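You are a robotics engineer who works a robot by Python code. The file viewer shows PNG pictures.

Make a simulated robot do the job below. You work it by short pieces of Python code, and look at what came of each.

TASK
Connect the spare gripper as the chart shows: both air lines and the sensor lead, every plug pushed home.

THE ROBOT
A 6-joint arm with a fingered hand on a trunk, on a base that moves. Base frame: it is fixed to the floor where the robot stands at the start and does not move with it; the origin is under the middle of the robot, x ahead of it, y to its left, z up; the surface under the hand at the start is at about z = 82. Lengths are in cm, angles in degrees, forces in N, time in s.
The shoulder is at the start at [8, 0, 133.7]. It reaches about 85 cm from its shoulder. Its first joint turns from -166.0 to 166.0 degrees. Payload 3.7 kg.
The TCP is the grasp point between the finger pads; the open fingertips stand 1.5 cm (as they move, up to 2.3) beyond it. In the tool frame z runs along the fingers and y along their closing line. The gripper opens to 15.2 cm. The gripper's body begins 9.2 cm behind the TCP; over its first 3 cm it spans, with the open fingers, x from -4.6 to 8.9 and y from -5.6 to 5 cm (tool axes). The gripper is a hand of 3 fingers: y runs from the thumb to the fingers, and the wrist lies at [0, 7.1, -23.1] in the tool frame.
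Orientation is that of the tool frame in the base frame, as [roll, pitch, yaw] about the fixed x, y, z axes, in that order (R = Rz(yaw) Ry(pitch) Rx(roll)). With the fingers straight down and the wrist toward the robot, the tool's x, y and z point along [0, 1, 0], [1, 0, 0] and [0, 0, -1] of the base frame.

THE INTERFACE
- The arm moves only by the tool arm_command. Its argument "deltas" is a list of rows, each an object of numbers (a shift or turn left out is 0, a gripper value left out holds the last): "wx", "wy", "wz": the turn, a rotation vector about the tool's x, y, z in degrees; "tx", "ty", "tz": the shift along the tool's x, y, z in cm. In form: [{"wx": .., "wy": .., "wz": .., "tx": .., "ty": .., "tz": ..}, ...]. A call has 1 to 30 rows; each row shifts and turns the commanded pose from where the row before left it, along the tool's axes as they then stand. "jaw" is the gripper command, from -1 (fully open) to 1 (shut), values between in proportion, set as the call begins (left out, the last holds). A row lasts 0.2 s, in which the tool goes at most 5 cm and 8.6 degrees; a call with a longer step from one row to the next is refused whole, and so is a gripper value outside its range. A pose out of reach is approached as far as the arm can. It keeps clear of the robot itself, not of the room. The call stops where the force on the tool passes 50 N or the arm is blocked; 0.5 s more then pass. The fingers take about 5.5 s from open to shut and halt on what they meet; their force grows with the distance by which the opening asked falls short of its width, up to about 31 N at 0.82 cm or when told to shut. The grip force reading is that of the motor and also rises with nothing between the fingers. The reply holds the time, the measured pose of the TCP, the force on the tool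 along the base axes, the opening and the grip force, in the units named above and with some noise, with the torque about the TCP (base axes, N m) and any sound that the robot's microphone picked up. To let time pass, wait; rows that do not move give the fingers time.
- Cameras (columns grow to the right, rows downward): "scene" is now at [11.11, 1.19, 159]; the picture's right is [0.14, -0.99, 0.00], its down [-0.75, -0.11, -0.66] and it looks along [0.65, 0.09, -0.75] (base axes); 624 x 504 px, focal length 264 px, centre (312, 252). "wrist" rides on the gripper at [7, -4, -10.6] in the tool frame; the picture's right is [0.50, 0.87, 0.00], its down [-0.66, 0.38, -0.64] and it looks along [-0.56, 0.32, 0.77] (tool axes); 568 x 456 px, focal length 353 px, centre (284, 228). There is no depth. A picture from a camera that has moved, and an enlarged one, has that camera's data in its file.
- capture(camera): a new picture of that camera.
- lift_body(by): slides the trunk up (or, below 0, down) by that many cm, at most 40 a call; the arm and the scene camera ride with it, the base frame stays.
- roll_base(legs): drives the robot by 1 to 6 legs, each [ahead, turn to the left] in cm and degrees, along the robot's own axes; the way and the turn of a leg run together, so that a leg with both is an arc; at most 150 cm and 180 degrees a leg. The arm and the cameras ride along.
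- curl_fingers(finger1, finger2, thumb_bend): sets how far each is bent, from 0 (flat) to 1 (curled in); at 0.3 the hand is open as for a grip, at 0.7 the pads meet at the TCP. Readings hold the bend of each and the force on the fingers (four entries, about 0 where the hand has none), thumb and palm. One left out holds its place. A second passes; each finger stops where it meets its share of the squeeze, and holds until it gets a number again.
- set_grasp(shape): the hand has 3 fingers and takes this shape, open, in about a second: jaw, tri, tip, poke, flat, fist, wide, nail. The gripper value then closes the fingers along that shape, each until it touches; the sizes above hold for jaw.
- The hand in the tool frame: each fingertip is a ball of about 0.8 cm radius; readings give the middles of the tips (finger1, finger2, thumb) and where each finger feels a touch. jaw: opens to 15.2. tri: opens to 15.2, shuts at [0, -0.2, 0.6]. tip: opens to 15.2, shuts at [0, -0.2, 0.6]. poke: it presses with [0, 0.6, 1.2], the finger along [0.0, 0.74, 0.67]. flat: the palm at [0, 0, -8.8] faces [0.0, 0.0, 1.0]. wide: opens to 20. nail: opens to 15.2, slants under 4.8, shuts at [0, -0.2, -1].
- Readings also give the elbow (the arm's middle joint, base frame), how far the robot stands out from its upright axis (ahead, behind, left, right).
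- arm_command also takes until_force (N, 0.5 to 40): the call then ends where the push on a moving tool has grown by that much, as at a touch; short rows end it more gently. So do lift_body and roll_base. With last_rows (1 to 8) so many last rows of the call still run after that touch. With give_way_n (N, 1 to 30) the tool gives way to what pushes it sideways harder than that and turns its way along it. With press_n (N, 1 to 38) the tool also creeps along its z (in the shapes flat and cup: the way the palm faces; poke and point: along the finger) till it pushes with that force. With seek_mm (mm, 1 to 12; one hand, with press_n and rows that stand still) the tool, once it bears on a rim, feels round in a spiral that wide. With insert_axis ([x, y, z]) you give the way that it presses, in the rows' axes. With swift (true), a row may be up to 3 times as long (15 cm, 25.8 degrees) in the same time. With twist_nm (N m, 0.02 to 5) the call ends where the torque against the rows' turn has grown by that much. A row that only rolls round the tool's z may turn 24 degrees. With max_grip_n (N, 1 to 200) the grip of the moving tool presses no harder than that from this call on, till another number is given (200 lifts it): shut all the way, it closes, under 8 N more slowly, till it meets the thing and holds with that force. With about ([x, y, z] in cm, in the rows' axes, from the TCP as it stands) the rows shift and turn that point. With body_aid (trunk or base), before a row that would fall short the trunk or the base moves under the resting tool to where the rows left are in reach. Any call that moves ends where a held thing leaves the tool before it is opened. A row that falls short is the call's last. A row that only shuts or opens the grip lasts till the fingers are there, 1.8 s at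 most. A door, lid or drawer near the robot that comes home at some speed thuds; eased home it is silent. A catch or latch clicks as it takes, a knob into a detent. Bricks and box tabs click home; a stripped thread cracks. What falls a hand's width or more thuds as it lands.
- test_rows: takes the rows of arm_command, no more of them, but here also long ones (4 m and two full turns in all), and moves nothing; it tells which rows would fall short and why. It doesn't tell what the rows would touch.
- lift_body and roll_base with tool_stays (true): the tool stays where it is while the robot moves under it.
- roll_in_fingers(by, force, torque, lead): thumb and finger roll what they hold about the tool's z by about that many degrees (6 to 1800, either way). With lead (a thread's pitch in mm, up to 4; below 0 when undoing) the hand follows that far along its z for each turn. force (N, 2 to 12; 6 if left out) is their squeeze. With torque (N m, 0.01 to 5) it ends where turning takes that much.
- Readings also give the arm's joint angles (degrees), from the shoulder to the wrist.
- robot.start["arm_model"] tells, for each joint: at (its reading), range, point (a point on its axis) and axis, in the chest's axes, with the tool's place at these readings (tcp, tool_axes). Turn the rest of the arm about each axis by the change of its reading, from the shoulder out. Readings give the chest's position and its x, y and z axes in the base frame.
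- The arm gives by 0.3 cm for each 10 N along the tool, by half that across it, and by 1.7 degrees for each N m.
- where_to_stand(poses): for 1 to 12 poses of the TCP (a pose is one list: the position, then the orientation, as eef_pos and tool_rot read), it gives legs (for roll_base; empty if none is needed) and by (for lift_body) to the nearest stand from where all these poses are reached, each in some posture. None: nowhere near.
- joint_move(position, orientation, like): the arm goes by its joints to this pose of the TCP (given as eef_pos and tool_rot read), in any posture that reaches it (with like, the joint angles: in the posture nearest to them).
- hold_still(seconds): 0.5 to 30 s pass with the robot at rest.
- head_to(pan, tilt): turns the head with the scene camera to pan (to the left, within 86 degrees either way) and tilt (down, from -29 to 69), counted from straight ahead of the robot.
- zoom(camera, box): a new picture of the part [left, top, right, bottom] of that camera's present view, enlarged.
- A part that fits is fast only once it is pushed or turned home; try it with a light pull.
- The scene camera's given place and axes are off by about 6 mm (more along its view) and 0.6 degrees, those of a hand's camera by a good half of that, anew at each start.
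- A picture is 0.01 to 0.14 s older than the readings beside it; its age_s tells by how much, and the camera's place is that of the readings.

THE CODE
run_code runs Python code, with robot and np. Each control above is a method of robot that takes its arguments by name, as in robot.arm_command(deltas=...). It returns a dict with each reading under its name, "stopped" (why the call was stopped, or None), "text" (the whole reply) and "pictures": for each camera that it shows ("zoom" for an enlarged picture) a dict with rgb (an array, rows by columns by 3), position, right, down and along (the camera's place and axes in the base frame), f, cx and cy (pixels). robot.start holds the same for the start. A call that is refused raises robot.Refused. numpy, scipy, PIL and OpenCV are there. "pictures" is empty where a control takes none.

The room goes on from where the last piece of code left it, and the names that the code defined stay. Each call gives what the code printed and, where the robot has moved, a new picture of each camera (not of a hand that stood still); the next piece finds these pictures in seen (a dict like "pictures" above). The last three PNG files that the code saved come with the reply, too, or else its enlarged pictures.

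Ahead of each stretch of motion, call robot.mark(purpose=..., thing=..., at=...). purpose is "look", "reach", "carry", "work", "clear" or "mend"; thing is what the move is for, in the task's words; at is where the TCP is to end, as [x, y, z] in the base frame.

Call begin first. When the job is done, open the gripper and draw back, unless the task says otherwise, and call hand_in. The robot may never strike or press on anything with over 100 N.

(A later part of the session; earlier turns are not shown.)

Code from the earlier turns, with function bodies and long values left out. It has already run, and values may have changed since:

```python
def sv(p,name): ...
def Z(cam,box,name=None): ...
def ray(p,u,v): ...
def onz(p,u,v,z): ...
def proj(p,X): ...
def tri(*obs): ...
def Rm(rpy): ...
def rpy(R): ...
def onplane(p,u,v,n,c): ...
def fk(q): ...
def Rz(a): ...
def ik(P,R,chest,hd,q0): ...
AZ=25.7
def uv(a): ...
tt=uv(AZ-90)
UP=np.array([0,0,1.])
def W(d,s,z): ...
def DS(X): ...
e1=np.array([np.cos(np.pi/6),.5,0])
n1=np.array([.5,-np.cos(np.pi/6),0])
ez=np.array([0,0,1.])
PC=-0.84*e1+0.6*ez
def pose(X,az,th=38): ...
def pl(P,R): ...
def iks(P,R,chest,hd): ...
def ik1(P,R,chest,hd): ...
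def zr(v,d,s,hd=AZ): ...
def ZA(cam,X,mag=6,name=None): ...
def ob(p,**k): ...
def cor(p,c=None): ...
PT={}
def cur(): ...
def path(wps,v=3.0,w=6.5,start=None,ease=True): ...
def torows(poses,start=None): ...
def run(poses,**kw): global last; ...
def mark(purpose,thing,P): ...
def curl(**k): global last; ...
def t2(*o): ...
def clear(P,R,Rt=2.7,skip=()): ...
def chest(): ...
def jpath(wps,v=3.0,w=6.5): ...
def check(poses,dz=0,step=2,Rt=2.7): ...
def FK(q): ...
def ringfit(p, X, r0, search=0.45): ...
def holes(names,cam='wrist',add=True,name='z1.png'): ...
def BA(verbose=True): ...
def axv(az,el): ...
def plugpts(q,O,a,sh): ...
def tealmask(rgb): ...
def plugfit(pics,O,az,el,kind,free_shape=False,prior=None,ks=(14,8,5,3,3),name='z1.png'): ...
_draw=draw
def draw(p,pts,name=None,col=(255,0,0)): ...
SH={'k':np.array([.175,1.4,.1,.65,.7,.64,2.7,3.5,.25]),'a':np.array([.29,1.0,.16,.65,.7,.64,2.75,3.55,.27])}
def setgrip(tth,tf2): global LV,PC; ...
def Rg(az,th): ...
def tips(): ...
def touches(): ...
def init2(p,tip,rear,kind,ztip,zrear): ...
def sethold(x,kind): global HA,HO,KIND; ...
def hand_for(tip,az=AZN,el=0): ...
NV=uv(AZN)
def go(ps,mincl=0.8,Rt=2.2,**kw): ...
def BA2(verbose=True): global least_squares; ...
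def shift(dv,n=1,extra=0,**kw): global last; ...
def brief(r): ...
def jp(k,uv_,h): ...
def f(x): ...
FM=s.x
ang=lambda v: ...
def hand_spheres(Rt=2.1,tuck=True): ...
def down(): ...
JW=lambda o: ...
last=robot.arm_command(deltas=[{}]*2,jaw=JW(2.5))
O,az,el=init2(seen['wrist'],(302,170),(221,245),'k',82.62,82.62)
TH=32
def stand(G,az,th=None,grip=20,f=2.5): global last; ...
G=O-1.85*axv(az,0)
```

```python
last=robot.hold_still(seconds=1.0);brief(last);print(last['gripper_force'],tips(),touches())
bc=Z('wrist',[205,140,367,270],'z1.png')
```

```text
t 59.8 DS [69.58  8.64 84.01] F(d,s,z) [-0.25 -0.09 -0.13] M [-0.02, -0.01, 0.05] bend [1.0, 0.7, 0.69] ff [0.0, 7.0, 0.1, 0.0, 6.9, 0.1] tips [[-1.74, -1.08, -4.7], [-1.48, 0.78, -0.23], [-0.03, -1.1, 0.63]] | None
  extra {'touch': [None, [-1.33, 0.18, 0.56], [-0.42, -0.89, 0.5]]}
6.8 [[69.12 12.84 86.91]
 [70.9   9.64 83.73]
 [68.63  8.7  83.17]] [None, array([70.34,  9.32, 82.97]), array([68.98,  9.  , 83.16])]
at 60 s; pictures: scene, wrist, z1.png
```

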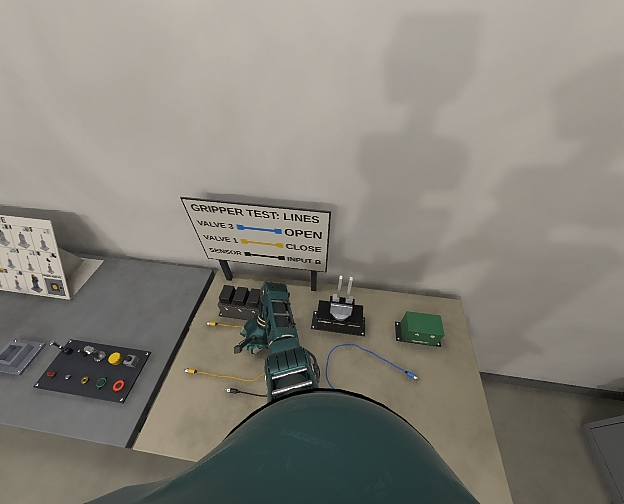

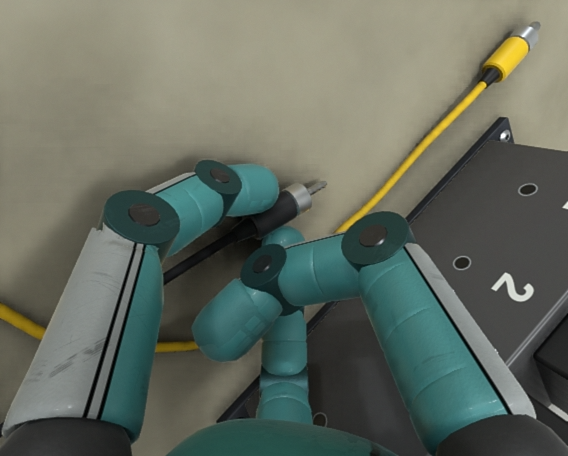

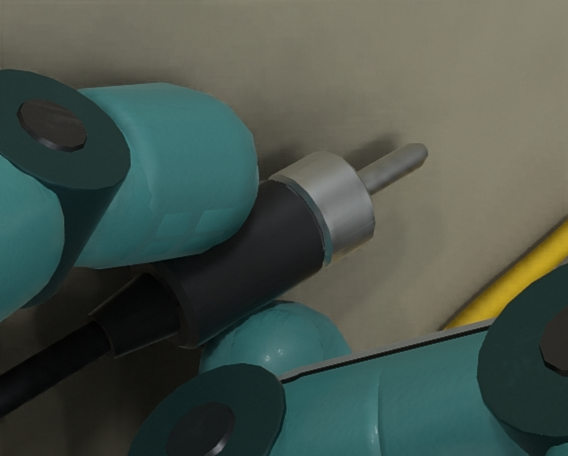

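```python
mark('mend','sensor lead plug',G)
shift(-UP*0.15,n=1,jaw=JW(2.5));print(last['width'],tips(),touches())
shift(-UP*0.1,n=1);print(last['width'],tips(),touches())
bc=Z('wrist',[205,140,367,270],'z1.png')
```

```text
t 60.5 DS [69.44  8.54 83.94] F(d,s,z) [-0.72 -0.12  1.  ] M [-0.02, 0.0, 0.01] bend [0.99, 0.69, 0.69] ff [0.0, 0.1, 0.0, 0.0, 0.4, 0.0] tips [[-1.72, -0.97, -4.66], [-1.51, 0.87, -0.33], [0.01, -1.27, 0.59]] | None
  extra {'touch': [None, None, [-0.51, -1.14, 1.55]]}
0.0 [[69.07 12.67 86.84]
 [70.86  9.59 83.76]
 [68.32  8.65 83.11]] [None, None, array([68.71,  8.51, 82.09])]
t 61.2 DS [69.51  8.61 83.67] F(d,s,z) [-0.01 -0.89 -1.2 ] M [-0.06, -0.02, 0.01] bend [0.72, 0.68, 0.55] ff [0.0, 0.0, 0.0, 0.0, 0.2, 0.0] tips [[1.55, 0.95, -1.29], [-1.89, 1.12, -0.98], [-0.02, -2.16, -0.91]] | None
2.31 [[69.64  7.76 85.73]
 [71.29 10.21 83.93]
 [67.53  9.84 83.86]] []
at 61 s; pictures: scene, wrist, z1.png
```

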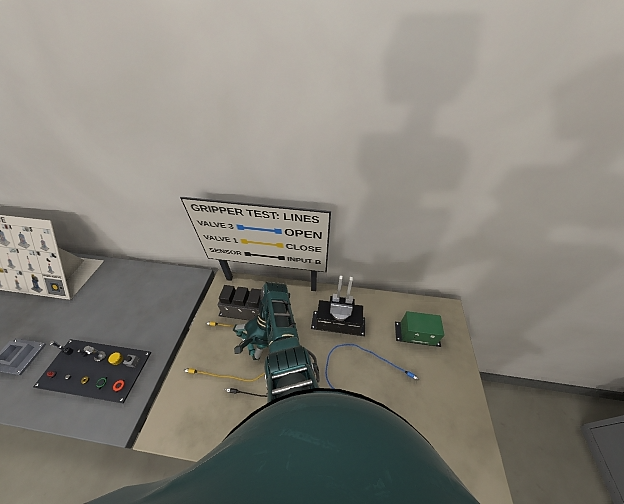

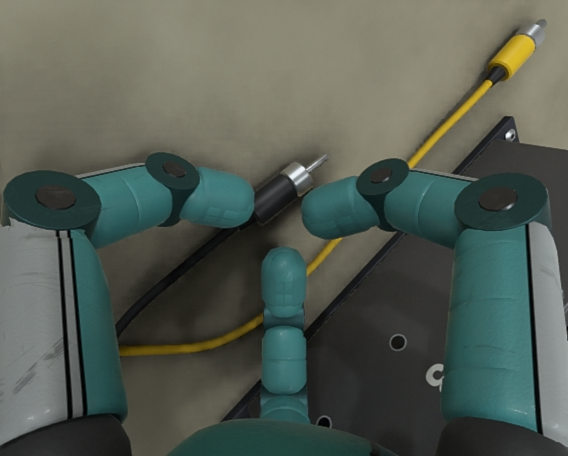

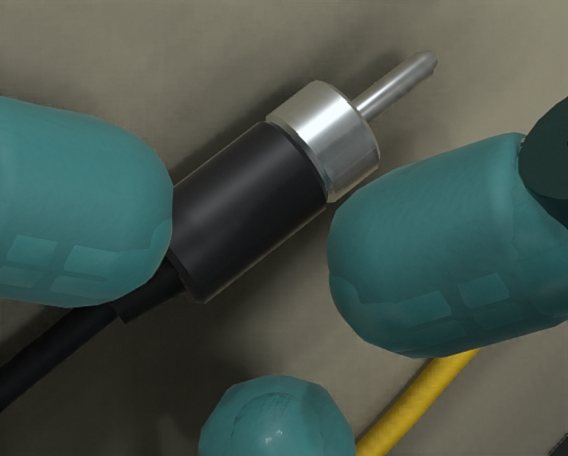

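```python
O,az,el=init2(bc,(435,58),(114,308),'k',82.62,82.62);print(DS(O),az-AZ)
TH=33
G=O-1.85*axv(az,0)
g=pose(G+UP*1.3,az,TH);print(clear(*g,2.1),ik1(*g,*chest()))
mark('mend','sensor lead plug',G)
stand(G,az)
bc=Z('wrist',[205,140,367,270],'z1.png')
last=robot.arm_command(deltas=[{}]*2,jaw=JW(1.55),press_n=3,insert_axis=down());brief(last);print(last['width'],last['gripper_force'],tips(),touches())
bc=Z('wrist',[205,140,367,270],'z2.png')
```

```text
len 4.980024293636527
[69.74  6.78 82.62] 80.6341627947349
((1.6, 'f2J2', 'valve'), (0.8, 'thJ3')) (array([ -23.17,   27.82,    0.  ,   48.32,   25.48, -100.59,   -8.49]), np.float64(2.5229015514889656e-13))
t 63.6 DS [69.62  7.35 82.7 ] F(d,s,z) [-0.13 -0.33  0.74] M [-0.04, -0.08, 0.0] bend [0.7, 0.7, 0.55] ff [0.0, 1.8, 0.0, 0.0, 0.8, 0.0] tips [[1.75, 1.01, -0.96], [-1.78, 0.96, -1.04], [-0.03, -2.1, -0.96]] | None
  extra {'touch': [None, [-4.08, 1.93, -0.85], [-0.45, -4.53, -0.74]]}
[[69.81  6.19 84.6 ]
 [71.08  9.06 83.  ]
 [67.61  8.46 82.92]] [None, array([72.86, 10.54, 82.03]), array([65.55,  9.35, 81.87])]
t 65.4 DS [69.66  7.4  82.56] F(d,s,z) [-0.84  0.05  3.53] M [-0.05, -0.11, -0.03] bend [0.74, 0.73, 0.58] ff [1.4, 6.8, 0.0, 0.0, 4.1, 0.1] tips [[1.11, 0.59, -1.06], [-1.37, 0.67, -1.14], [0.01, -1.61, -1.11]] | None
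  extra {'touch': [[0.69, 0.1, -0.48], [-3.55, 1.58, -0.82], [-0.53, -1.05, -0.52]]}
1.47 1.7 [[69.69  6.92 84.13]
 [70.69  8.92 83.06]
 [68.07  8.43 83.06]] [array([69.45,  7.08, 83.31]), array([72.38, 10.24, 82.02]), array([68.85,  8.39, 82.46])]
at 65 s; pictures: scene, wrist, z1.png, z2.png
```

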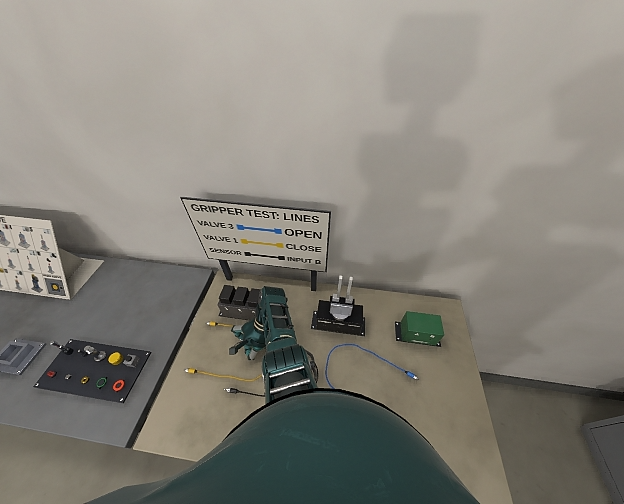

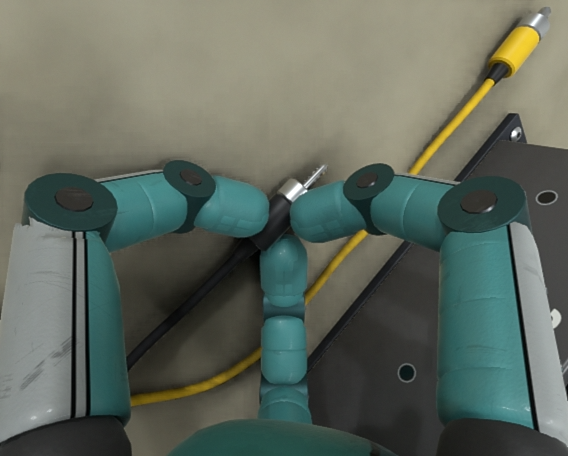

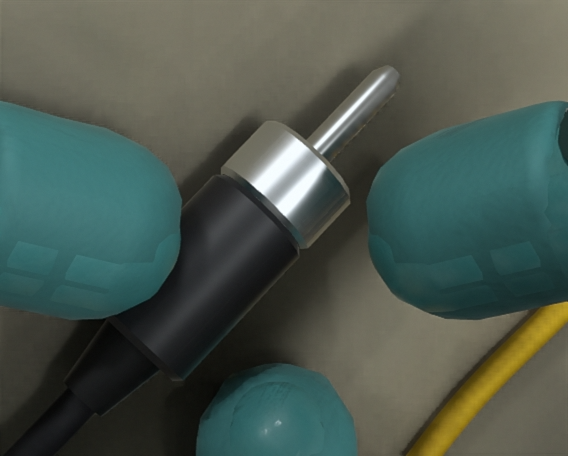

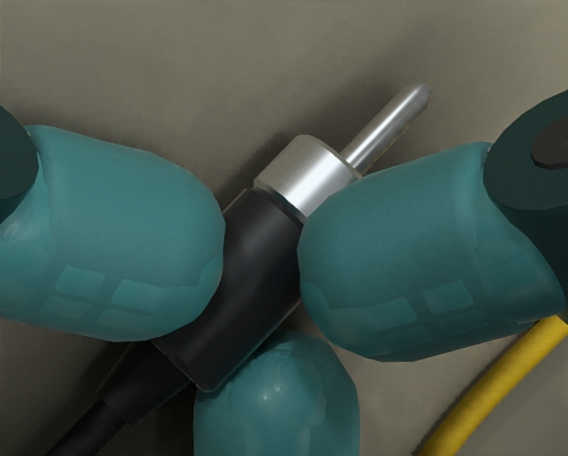

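```python
mark('carry','sensor lead plug to SENSOR',PT['sens']-5*NV)
shift(UP*1.7,n=3);print(last['width'],last['gripper_force'],tips(),touches())
bc=Z('wrist',[205,140,367,270],'z1.png')
if last['finger forces'][4]>1 and last['finger forces'][1]>1:
    curl(finger1=1.0);print(last['gripper_force'],tips(),touches())
    bc=Z('wrist',[205,140,367,270],'z2.png')
```

```text
t 66.6 DS [69.63  7.41 84.17] F(d,s,z) [ 0.45  0.22 -0.2 ] M [0.05, 0.01, 0.01] bend [0.72, 0.72, 0.58] ff [0.0, 0.2, 0.0, 0.0, 0.3, 0.0] tips [[1.29, 0.65, -1.08], [-1.4, 0.82, -1.08], [0.02, -1.59, -1.01]] | None
1.52 0.9 [[69.66  6.78 85.86]
 [70.82  8.88 84.64]
 [68.07  8.37 84.6 ]] []
at 67 s; pictures: scene, wrist, z1.png
```

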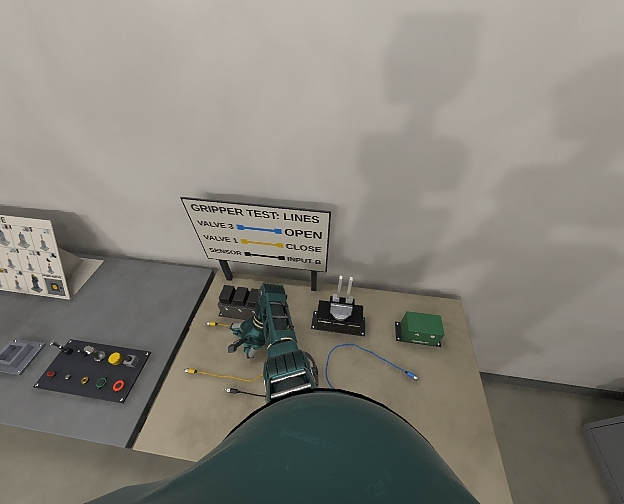

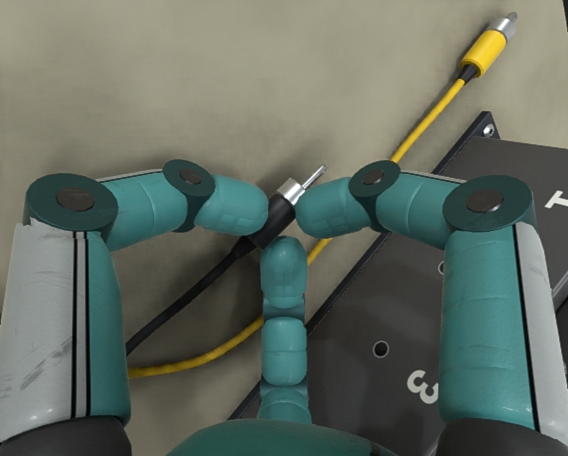

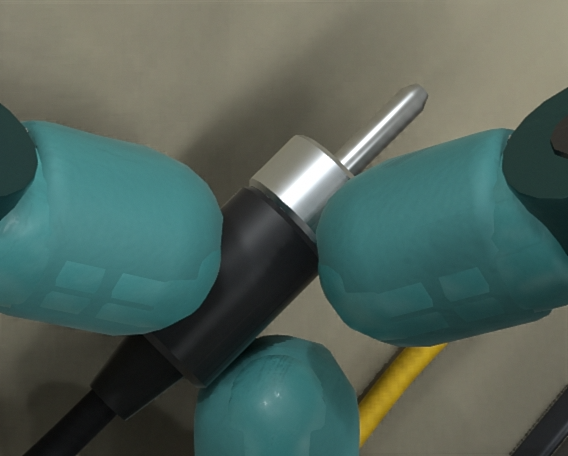

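```python
last=robot.arm_command(deltas=[{}]*2,jaw=JW(1.22));brief(last);print(last['width'],last['gripper_force'],tips(),touches())
bc=Z('wrist',[205,140,367,270],'z1.png')
if last['finger forces'][4]>1 and last['finger forces'][1]>1:
    curl(finger1=1.0);print(last['gripper_force'],tips(),touches())
    bc=Z('wrist',[205,140,367,270],'z2.png')
```

```text
t 67.1 DS [69.66  7.4  84.15] F(d,s,z) [-0.19 -0.11  0.08] M [-0.01, -0.02, -0.02] bend [0.74, 0.72, 0.58] ff [1.6, 4.0, 0.1, 0.0, 4.3, 0.1] tips [[1.0, 0.63, -1.09], [-1.32, 0.74, -1.04], [0.02, -1.59, -1.01]] | None
  extra {'touch': [[0.51, 0.2, -0.41], [-1.12, 0.01, -0.33], [-0.5, -0.98, -0.3]]}
1.32 5.4 [[69.77  7.01 85.71]
 [70.75  8.81 84.61]
 [68.1   8.36 84.57]] [array([69.62,  7.16, 84.79]), array([70.06,  8.47, 83.91]), array([68.92,  8.23, 83.9 ])]
t 68.0 DS [69.66  7.4  84.15] F(d,s,z) [-0.02 -0.21 -0.03] M [-0.01, 0.02, 0.01] bend [0.74, 0.72, 0.58] ff [3.4, 4.0, 0.0, 0.0, 4.7, 0.0] tips [[0.81, 0.52, -0.79], [-1.32, 0.74, -1.04], [0.0, -1.62, -0.93]] | None
  extra {'touch': [[0.36, 0.12, -0.04], [-1.06, -0.01, -0.32], [-0.41, -1.02, -0.26]]}
5.8 [[69.77  7.04 85.34]
 [70.74  8.81 84.61]
 [68.08  8.34 84.49]] [array([69.63,  7.1 , 84.39]), array([70.02,  8.42, 83.92]), array([68.85,  8.14, 83.9 ])]
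at 68 s; pictures: scene, wrist, z1.png, z2.png
```

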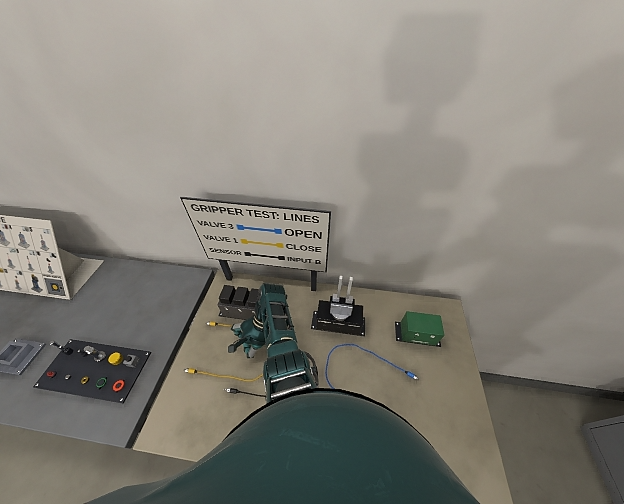

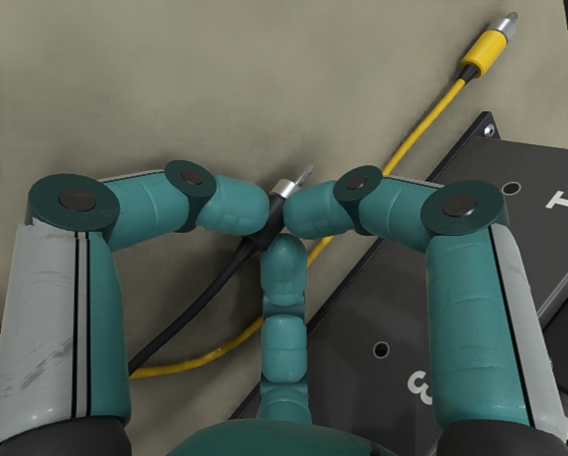

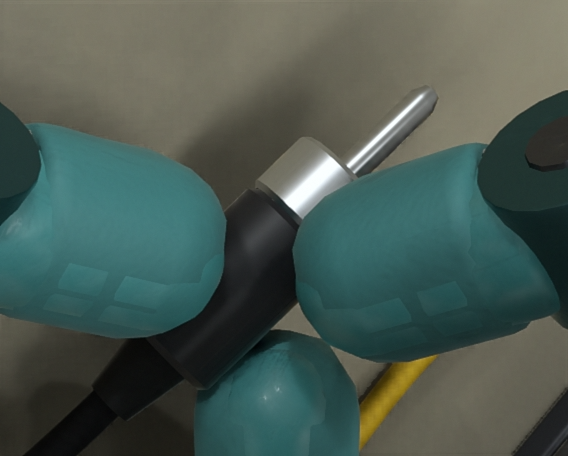

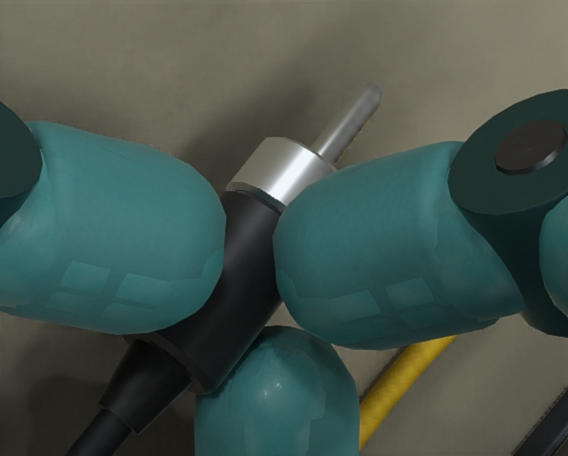

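```python
last=robot.arm_command(deltas=[{}]*2,jaw=JW(1.3));brief(last);print(last['width'],last['gripper_force'],tips(),touches())
bc=Z('wrist',[205,140,367,270],'z1.png')
if last['finger forces'][0]<0.25 and last['finger forces'][4]>0.25:
    curl(finger1=1.0);print(last['gripper_force'],tips(),touches())
    bc=Z('wrist',[205,140,367,270],'z2.png')
```

```text
t 68.9 DS [69.66  7.4  84.16] F(d,s,z) [-0.05 -0.19 -0.31] M [0.01, -0.02, 0.02] bend [0.73, 0.72, 0.58] ff [0.0, 0.2, 0.0, 0.0, 0.0, 0.0] tips [[1.04, 0.74, -0.96], [-1.39, 0.79, -1.01], [-0.08, -1.67, -0.95]] | None
1.32 0.1 [[69.87  6.88 85.66]
 [70.82  8.84 84.57]
 [68.06  8.43 84.46]] []
at 69 s; pictures: scene, wrist, z1.png
```

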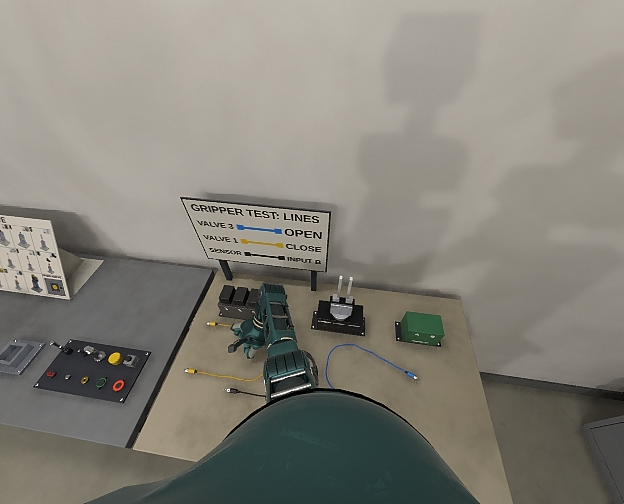

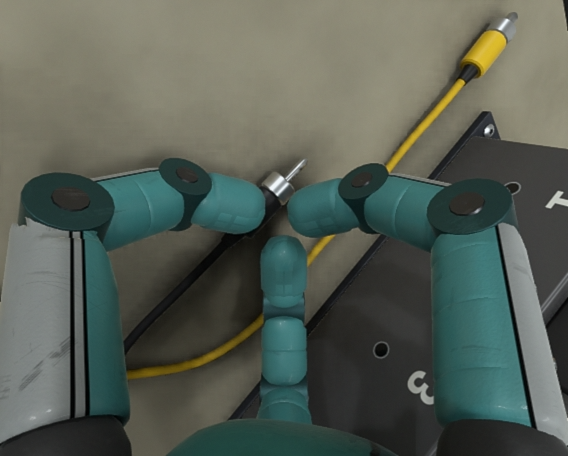

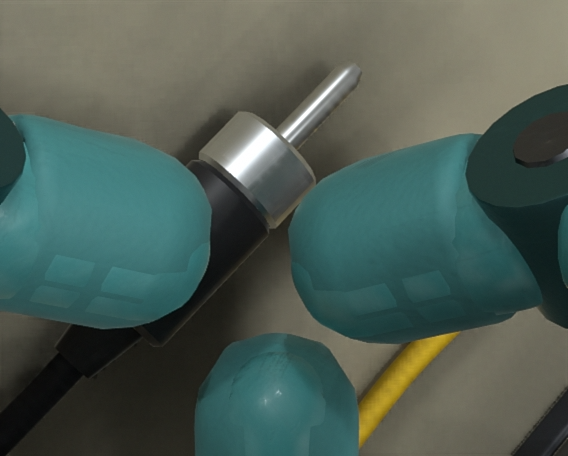

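```python
O,az,el=init2(bc,(358,69),(71,361),'k',82.62,82.62);print(DS(O),az-AZ)
G=O-2.25*axv(az,0)
mark('mend','sensor lead plug',G)
ps=path([pose(G+UP*1.7,az,TH)],v=.15,w=1,ease=False)
ps=ps+[ps[-1]]*max(0,4-len(ps))
run(ps,jaw=JW(2.5))
stand(G,az)
bc=Z('wrist',[205,140,367,270],'z1.png')
last=robot.arm_command(deltas=[{}]*2,jaw=JW(1.25),press_n=3,insert_axis=down());brief(last);print(last['width'],last['gripper_force'],tips(),touches())
mark('carry','sensor lead plug to SENSOR',PT['sens']-5*NV)
P,R=cur();X=P+R@PC
ps=path([pose(X+UP*1.2,az,TH),pose(X+UP*3.6+tt*1,az-8,TH+6)],v=.8,w=3,ease=False);check(ps,Rt=1.6)
go(ps,Rt=1.6);print(last['width'],last['gripper_force'],tips(),touches())
bc=Z('wrist',[205,140,367,270],'z2.png')
```

```text
len 4.935532235047938
[69.72  6.17 82.62] 84.86781647705257
t 70.3 DS [69.62  7.14 83.84] F(d,s,z) [-0.09  0.18  0.5 ] M [0.02, -0.01, 0.05] bend [0.7, 0.7, 0.55] ff [0.0, 0.1, 0.0, 0.1, 0.0, 0.1] tips [[1.79, 0.99, -1.03], [-1.83, 1.11, -0.96], [-0.02, -2.09, -1.08]] | None
  err [-0.01 -0.04 -0.06] [0.21 0.29 0.08]
t 72.2 DS [69.65  7.24 82.69] F(d,s,z) [-0.29  0.21  1.04] M [0.01, -0.07, -0.03] bend [0.7, 0.7, 0.55] ff [0.0, 2.2, 0.1, 0.1, 0.2, 0.1] tips [[1.79, 0.99, -1.03], [-1.65, 1.01, -0.99], [-0.02, -2.09, -1.08]] | None
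  extra {'touch': [None, [-4.06, 1.9, -0.77], None]}
[[69.71  6.08 84.66]
 [71.23  8.7  83.02]
 [67.73  8.55 83.02]] [None, array([73.08, 10.13, 81.95]), None]
t 73.9 DS [69.68  7.12 82.57] F(d,s,z) [ 0.81 -0.16  2.7 ] M [0.0, -0.04, 0.03] bend [0.75, 0.73, 0.58] ff [1.7, 8.2, 0.1, 0.0, 6.5, 0.0] tips [[0.98, 0.48, -1.34], [-1.23, 0.69, -1.08], [0.02, -1.5, -1.09]] | None
  extra {'touch': [[0.4, 0.27, -0.52], [-0.97, -0.04, -0.53], [-0.37, -1.02, -0.62]]}
1.44 8.1 [[69.62  6.93 84.29]
 [70.78  8.42 83.09]
 [68.27  8.21 83.08]] [array([69.73,  7.  , 83.27]), array([70.04,  8.17, 82.55]), array([68.9 ,  8.09, 82.64])]
0 [69.6  8.4 83.7] [-23.  31.  42.  23. -99. -13.] 0.0 ((1.6, 'f2J2', 'valve'), (0.7, 'f2J3'))
2 [69.6  8.5 85.2] [ -23.   28.   50.   25. -103.  -11.] 0.0 ((1.7, 'f2J2', 'valve'), (2.1, 'f2J3'))
4 [69.6  9.1 86.2] [ -21.   24.   59.   29. -105.   -8.] 0.0 ((2.0, 'f2J2', 'valve'), (3.1, 'f2J3'))
5 [69.6  9.4 86.6] [ -20.   22.   62.   31. -105.   -7.] 0.0 ((2.2, 'f2J2', 'valve'), (3.5, 'thJ3'))
every row is in reach
t 75.6 DS [69.79  8.13 86.33] F(d,s,z) [ 0.05  0.58 -0.1 ] M [0.0, 0.0, 0.0] bend [0.74, 0.72, 0.58] ff [0.0, 3.7, 0.0, 0.0, 3.9, 0.0] tips [[1.02, 0.61, -1.28], [-1.23, 0.69, -1.08], [0.02, -1.5, -1.09]] | None
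  extra {'touch': [None, [-1.06, 0.01, -0.49], [-0.51, -0.99, -0.61]]}
  err [-0.07  0.01  0.02] [ 0.02 -0.18 -0.16]
1.37 3.8 [[69.83  8.02 88.07]
 [70.68  9.61 86.72]
 [68.22  9.05 86.71]] [None, array([70.08,  9.24, 86.14]), array([68.95,  9.07, 86.21])]
at 76 s; pictures: scene, wrist, z1.png, z2.png
```

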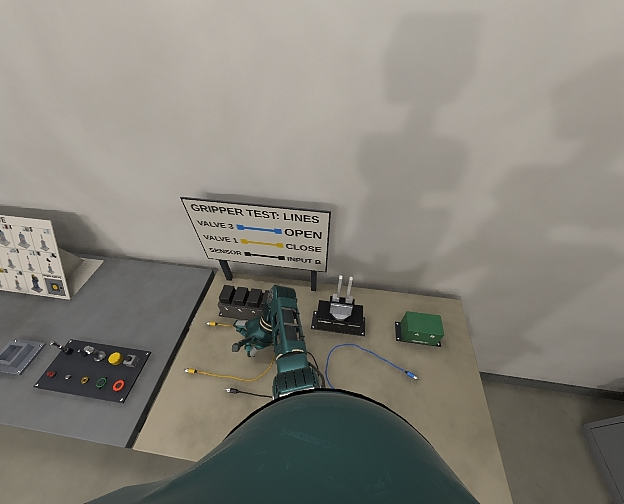

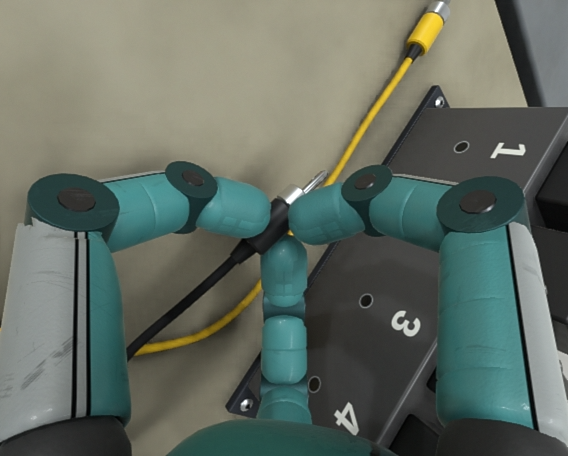

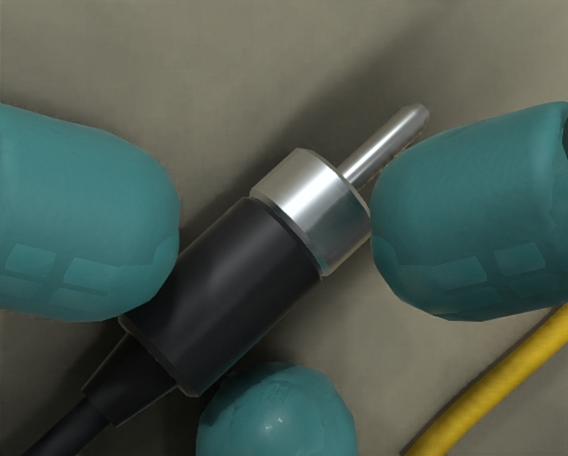

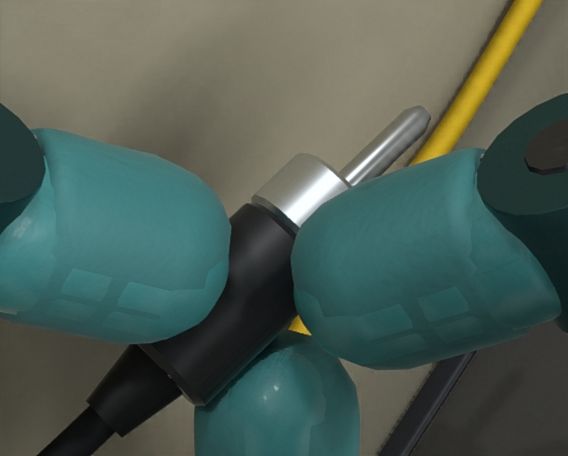

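```python
last=robot.arm_command(deltas=[{}]*3,jaw=1.0,max_grip_n=20);brief(last);print(last['width'],last['gripper_force'],tips(),touches())
bc=Z('wrist',[205,140,367,270],'z2.png')
```

```text
t 76.6 DS [69.8   8.16 86.28] F(d,s,z) [-0.23  0.21 -0.06] M [0.03, 0.01, 0.03] bend [0.75, 0.72, 0.59] ff [7.7, 10.9, 0.1, 0.0, 10.9, 0.0] tips [[0.94, 0.49, -1.19], [-1.23, 0.67, -1.01], [-0.02, -1.41, -1.05]] | None
  extra {'touch': [[0.36, 0.29, -0.48], [-0.97, 0.06, -0.4], [-0.55, -0.9, -0.4]]}
1.28 13.9 [[69.77  8.07 87.87]
 [70.68  9.6  86.61]
 [68.34  9.07 86.64]] [array([69.88,  8.12, 86.94]), array([70.12,  9.14, 86.08]), array([69.08,  8.99, 86.01])]
at 77 s; pictures: scene, wrist, z2.png
```

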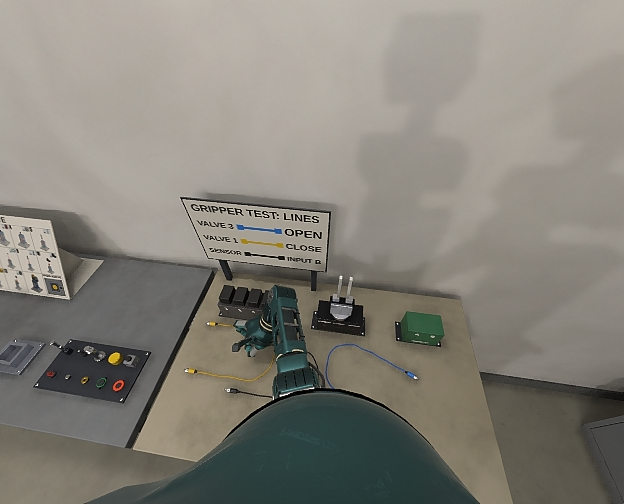

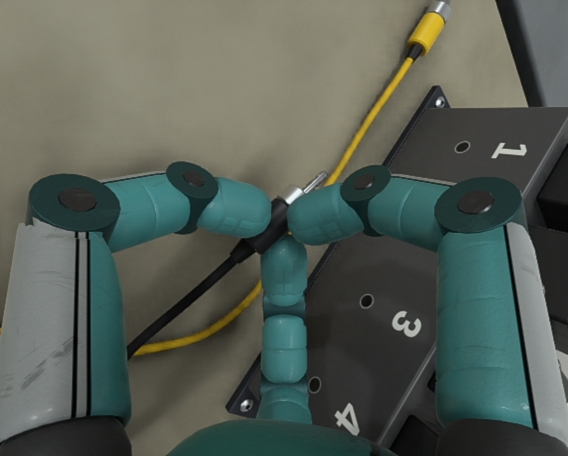

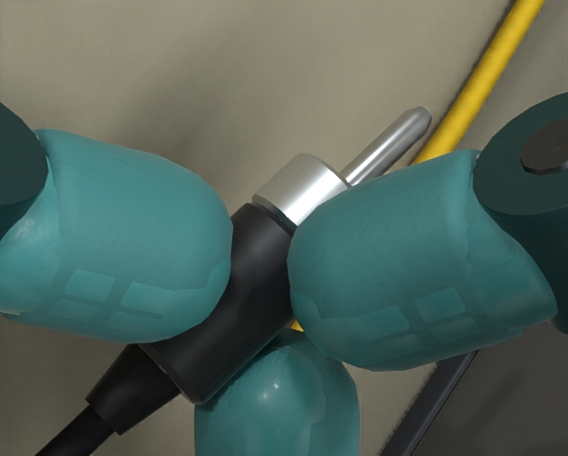

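```python
curl(finger1=0.8);print(last['gripper_force'],tips(),touches())
bc=Z('wrist',[205,140,367,270],'z2.png')
```

```text
t 77.5 DS [69.8   8.16 86.18] F(d,s,z) [ 0.04  0.08 -0.17] M [0.02, 0.0, 0.01] bend [0.75, 0.72, 0.59] ff [4.8, 11.2, 0.0, 0.0, 11.9, 0.1] tips [[0.67, 0.42, -0.96], [-1.23, 0.67, -1.01], [-0.02, -1.41, -1.05]] | None
  extra {'touch': [[0.16, 0.11, -0.08], [-0.97, 0.1, -0.43], [-0.47, -1.0, -0.45]]}
13.8 [[69.82  8.15 87.42]
 [70.68  9.6  86.51]
 [68.34  9.07 86.54]] [array([69.84,  8.06, 86.36]), array([70.15,  9.15, 86.02]), array([68.96,  8.97, 85.96])]
at 78 s; pictures: scene, wrist, z2.png
```

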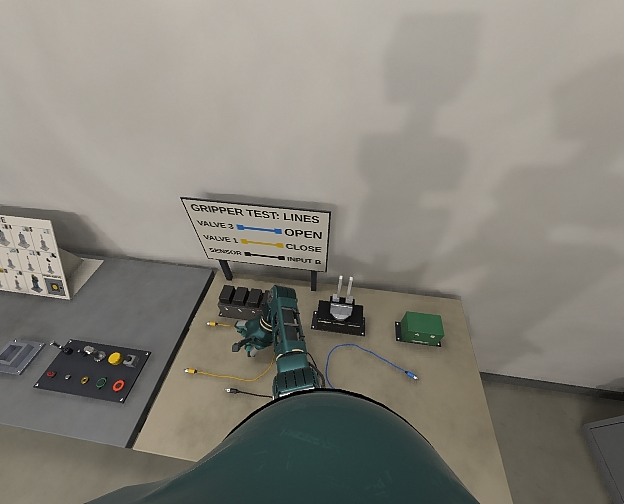

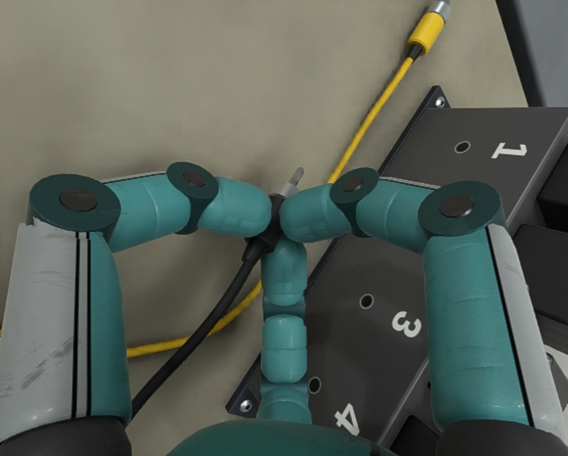

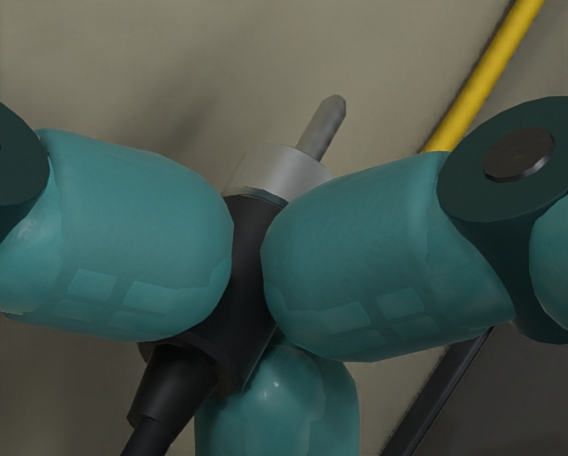

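```python
def toolcam(p):
    q=cor(p);P,R=cur();return dict(q,position=R.T@(q['position']-P),right=R.T@q['right'],down=R.T@q['down'],along=R.T@q['along'])
def inhand(p,tip,rear,kind,name='z1.png',ks=(6,4,3,3)):
    q=toolcam(p);ft=np.array(last['fingertips']);c=(ft[1]+ft[2])@n1/2
    A=onplane(q,*tip,n1,c);B=onplane(q,*rear,n1,c);a=(A-B)/np.linalg.norm(A-B)
    print('len',round(np.linalg.norm(A-B),2),'theta',round(np.degrees(np.arctan2(a[2],a@e1)),1))
    P,R=cur();O=P+R@(A-a*SH[kind][1]);aw=R@a
    x=plugfit([p],O,np.degrees(np.arctan2(aw[1],aw[0])),np.degrees(np.arcsin(aw[2])),kind,ks=ks,name=name,
              prior=lambda O,a:np.array([((R.T@(O-1.7*a-P))@n1-c)/.06,(R.T@a)@n1/.06]))
    sethold(x,kind);report();return x
def report():
    ft=np.array(last['fingertips']);pc=(ft[1]+ft[2])/2
    print('theta',round(np.degrees(np.arctan2(HA[2],HA@e1)),1),'yaw',round(np.degrees(HA@n1),1),'lat',round((HO-1.7*HA-pc)@n1,2),'face ahead of pinch',round((HO-pc)@HA,2))
x=inhand(bc,(338,100),(150,418),'k')
def knuckle(uv_):
    J=jp('f',uv_,FM[6]);X=J[0]*e1+J[1]*ez;print('J3',J,'face ahead of J3 centre',round((HO-X)@HA,2),'of tip centre',round((HO-np.array(last['fingertips'][0]))@HA,2))
knuckle((353,184))
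```

```text
len 5.0 theta 61.8
plug [70.11  7.13 85.28] az-AZ 78.9 el -21.5 n 55 rms 0.23 
in hand [0.2  0.19 1.37] [0.45 0.21 0.87]
theta 60.5 yaw 2.1 lat -0.13 face ahead of pinch 2.58
J3 [ 2.95 -1.42] face ahead of J3 centre 1.11 of tip centre 1.77
at 78 s; pictures: z1.png
```

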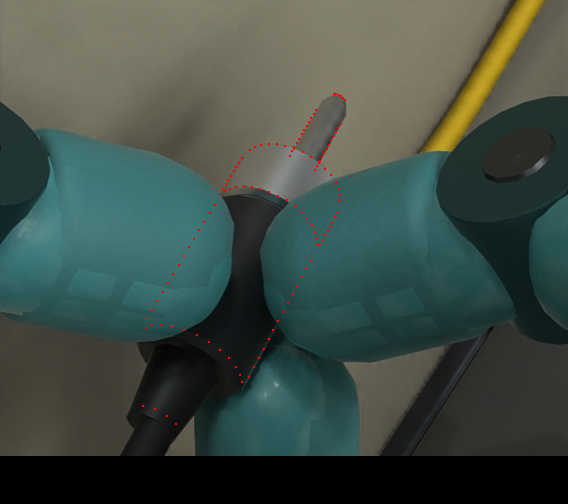

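```python
last=robot.arm_command(deltas=[{}]*3,jaw=1.0);brief(last);print(last['width'],last['gripper_force'],tips(),touches())
bc=Z('wrist',[205,140,367,270],'z2.png')
```

```text
t 78.2 DS [69.8   8.16 86.18] F(d,s,z) [-0.08  0.14 -0.1 ] M [0.03, -0.03, -0.02] bend [0.76, 0.72, 0.59] ff [11.2, 11.7, 0.1, 0.0, 11.6, 0.0] tips [[0.37, 0.38, -1.04], [-1.46, 0.87, -0.86], [0.04, -1.46, -0.98]] | None
  extra {'touch': [[-0.14, -0.06, -0.43], [-1.12, 0.13, -0.35], [-0.44, -1.04, -0.29]]}
0.75 14.3 [[69.88  8.44 87.31]
 [70.97  9.65 86.33]
 [68.28  8.99 86.5 ]] [array([69.73,  8.54, 86.42]), array([70.24,  9.21, 85.88]), array([68.93,  8.86, 85.84])]
at 78 s; pictures: scene, wrist, z2.png
```

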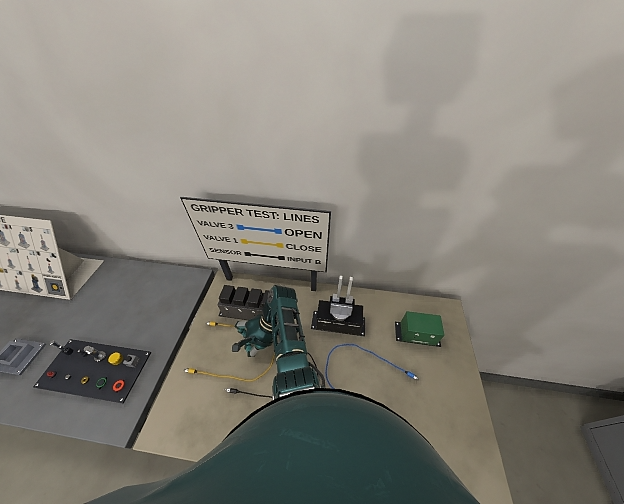

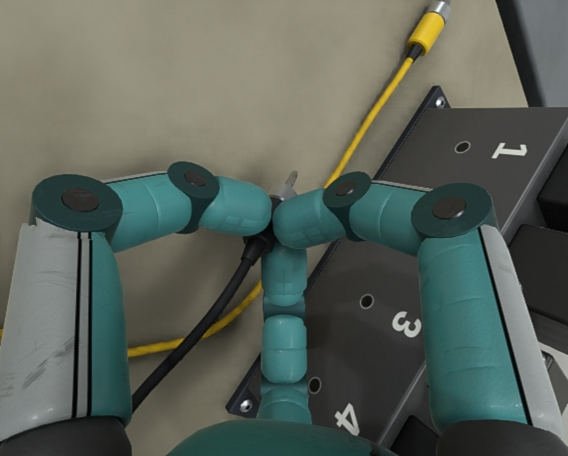

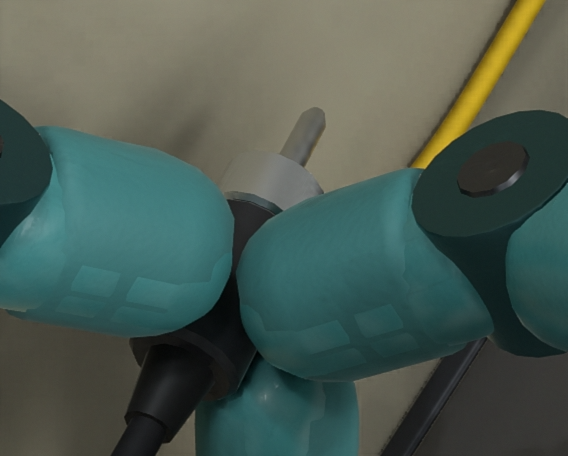

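```python
try: curl()
except robot.Refused as e:
    print('refused',e);last=robot.hold_still(seconds=0.5);brief(last)
print(last['width'],last['gripper_force'],tips(),touches())
bc=Z('wrist',[205,140,367,270],'z2.png')
```

```text
refused name at least one of finger1, finger2, thumb_bend, and nothing else
t 78.7 DS [69.8   8.16 86.18] F(d,s,z) [ 0.1  -0.27 -0.18] M [-0.02, -0.01, 0.03] bend [0.76, 0.72, 0.59] ff [10.5, 11.8, 0.0, 0.1, 11.8, 0.0] tips [[0.37, 0.38, -1.04], [-1.46, 0.87, -0.86], [0.04, -1.46, -0.98]] | None
  extra {'touch': [[-0.08, -0.03, -0.49], [-1.11, 0.17, -0.29], [-0.41, -1.03, -0.3]]}
0.75 13.5 [[69.88  8.44 87.31]
 [70.97  9.65 86.33]
 [68.28  8.99 86.5 ]] [array([69.72,  8.52, 86.51]), array([70.28,  9.16, 85.86]), array([68.93,  8.84, 85.86])]
at 79 s; pictures: scene, wrist, z2.png
```

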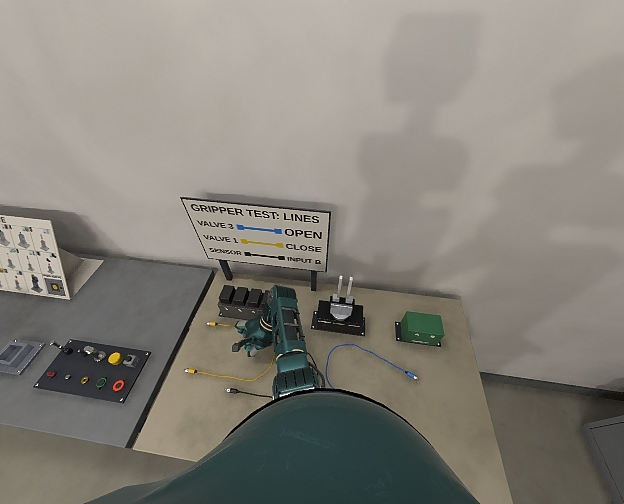

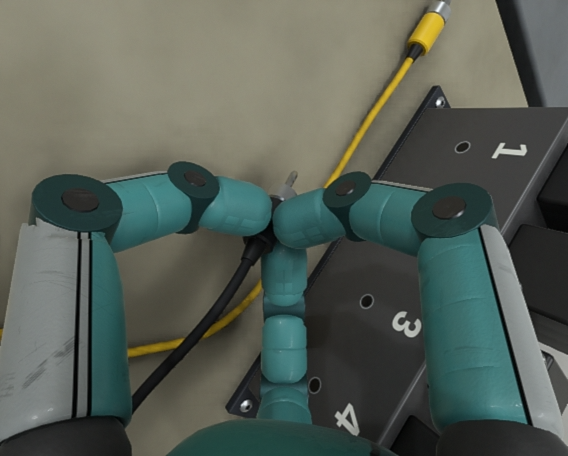

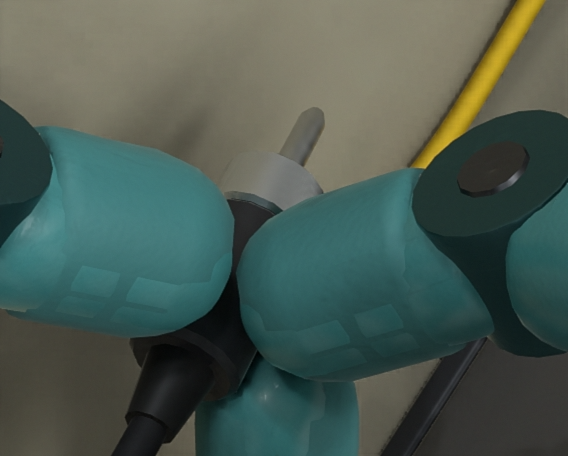

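```python
def plugpts(q,O,a,sh):
    rp,Lp,rt,rc,Lc,rb,Lb,Lr,rr=sh
    c=q['position']-O;cx=c@a;w=c-cx*a;D=np.linalg.norm(w);w=w/D;b=np.cross(a,w)
    P=[];Tn=[]
    def side(x0,x1,r,n,r1=None):
        ph=np.arccos(r/D)
        for sg_ in (1,-1):
            for x,r_ in zip(np.linspace(x0,x1,n),np.linspace(r,r1 or r,n)): P.append(O+x*a+r_*(np.cos(ph)*w+sg_*np.sin(ph)*b));Tn.append(a)
    def arc(x,r,a0,a1,n):
        for ph in np.radians(np.linspace(a0,a1,n)):
            P.append(O+x*a+r*(np.cos(ph)*w+np.sin(ph)*b));Tn.append(-np.sin(ph)*w+np.cos(ph)*b)
    side(Lp*.42,Lp-.27,rp,8);side(-Lc+.1,-.1,rc,6);side(-Lb+.15,-Lc-.15,rb,14)
    arc(-.03,rc-.01,-75,75,18);arc(-Lc+.02,rc-.01,-75,75,16)
    arc(Lp,rt,-50,50,6)
    arc(-Lb+.06,rb,-75,75,12)
    if q.get('rear',True): arc(-Lb+.05,rb-.005,95,135,6);arc(-Lb+.05,rb-.005,-135,-95,6)
    side(-Lb-.45,-Lr+.05,rr+.055,4,rr+.01);arc(-Lr,rr,-70,70,6)
    P=np.array(P);U=proj(q,P);V=proj(q,P+.01*np.array(Tn))-U;V/=np.linalg.norm(V,axis=1)[:,None]
    return U,np.c_[-V[:,1],V[:,0]]
def draw(p,pts,name=None,col=(255,0,0)):
    im=_draw(np.ascontiguousarray((255*(p['rgb']/255.)**0.6).astype(np.uint8)),pts,name,col);return np.pad(im,((0,504-im.shape[0]),(0,0),(0,0)))
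SH['k']=np.array([.175,1.4,.1,.65,.7,.64,2.75,3.53,.27])
x=inhand(bc,(317,112),(147,427),'k',name='z0.png',ks=(7,5,4,3))
P,R=cur();pf=ZA('wrist',P+R@(HO+.2*HA),6);pr=ZA('wrist',P+R@(HO-2.8*HA),6)
x=plugfit([pf,pr],x[:3],x[3],x[4],'k',ks=(8,6,4,3,3));sethold(x,'k');report();knuckle((346,188))
```

```text
len 5.03 theta 65.0
plug [70.07  7.31 85.11] az-AZ 76.9 el -26.2 n 63 rms 1.01 
in hand [-0.02  0.07  1.39] [0.37 0.21 0.91]
theta 65.2 yaw 0.3 lat 0.02 face ahead of pinch 2.42
plug [70.04  7.32 85.17] az-AZ 76.6 el -26.5 n 61 rms 1.02 
in hand [0.02 0.05 1.34] [0.36 0.21 0.91]
theta 65.5 yaw 0.0 lat 0.06 face ahead of pinch 2.39
J3 [ 2.7  -1.47] face ahead of J3 centre 1.44 of tip centre 1.97
at 79 s; pictures: z0.png, z1.png
```

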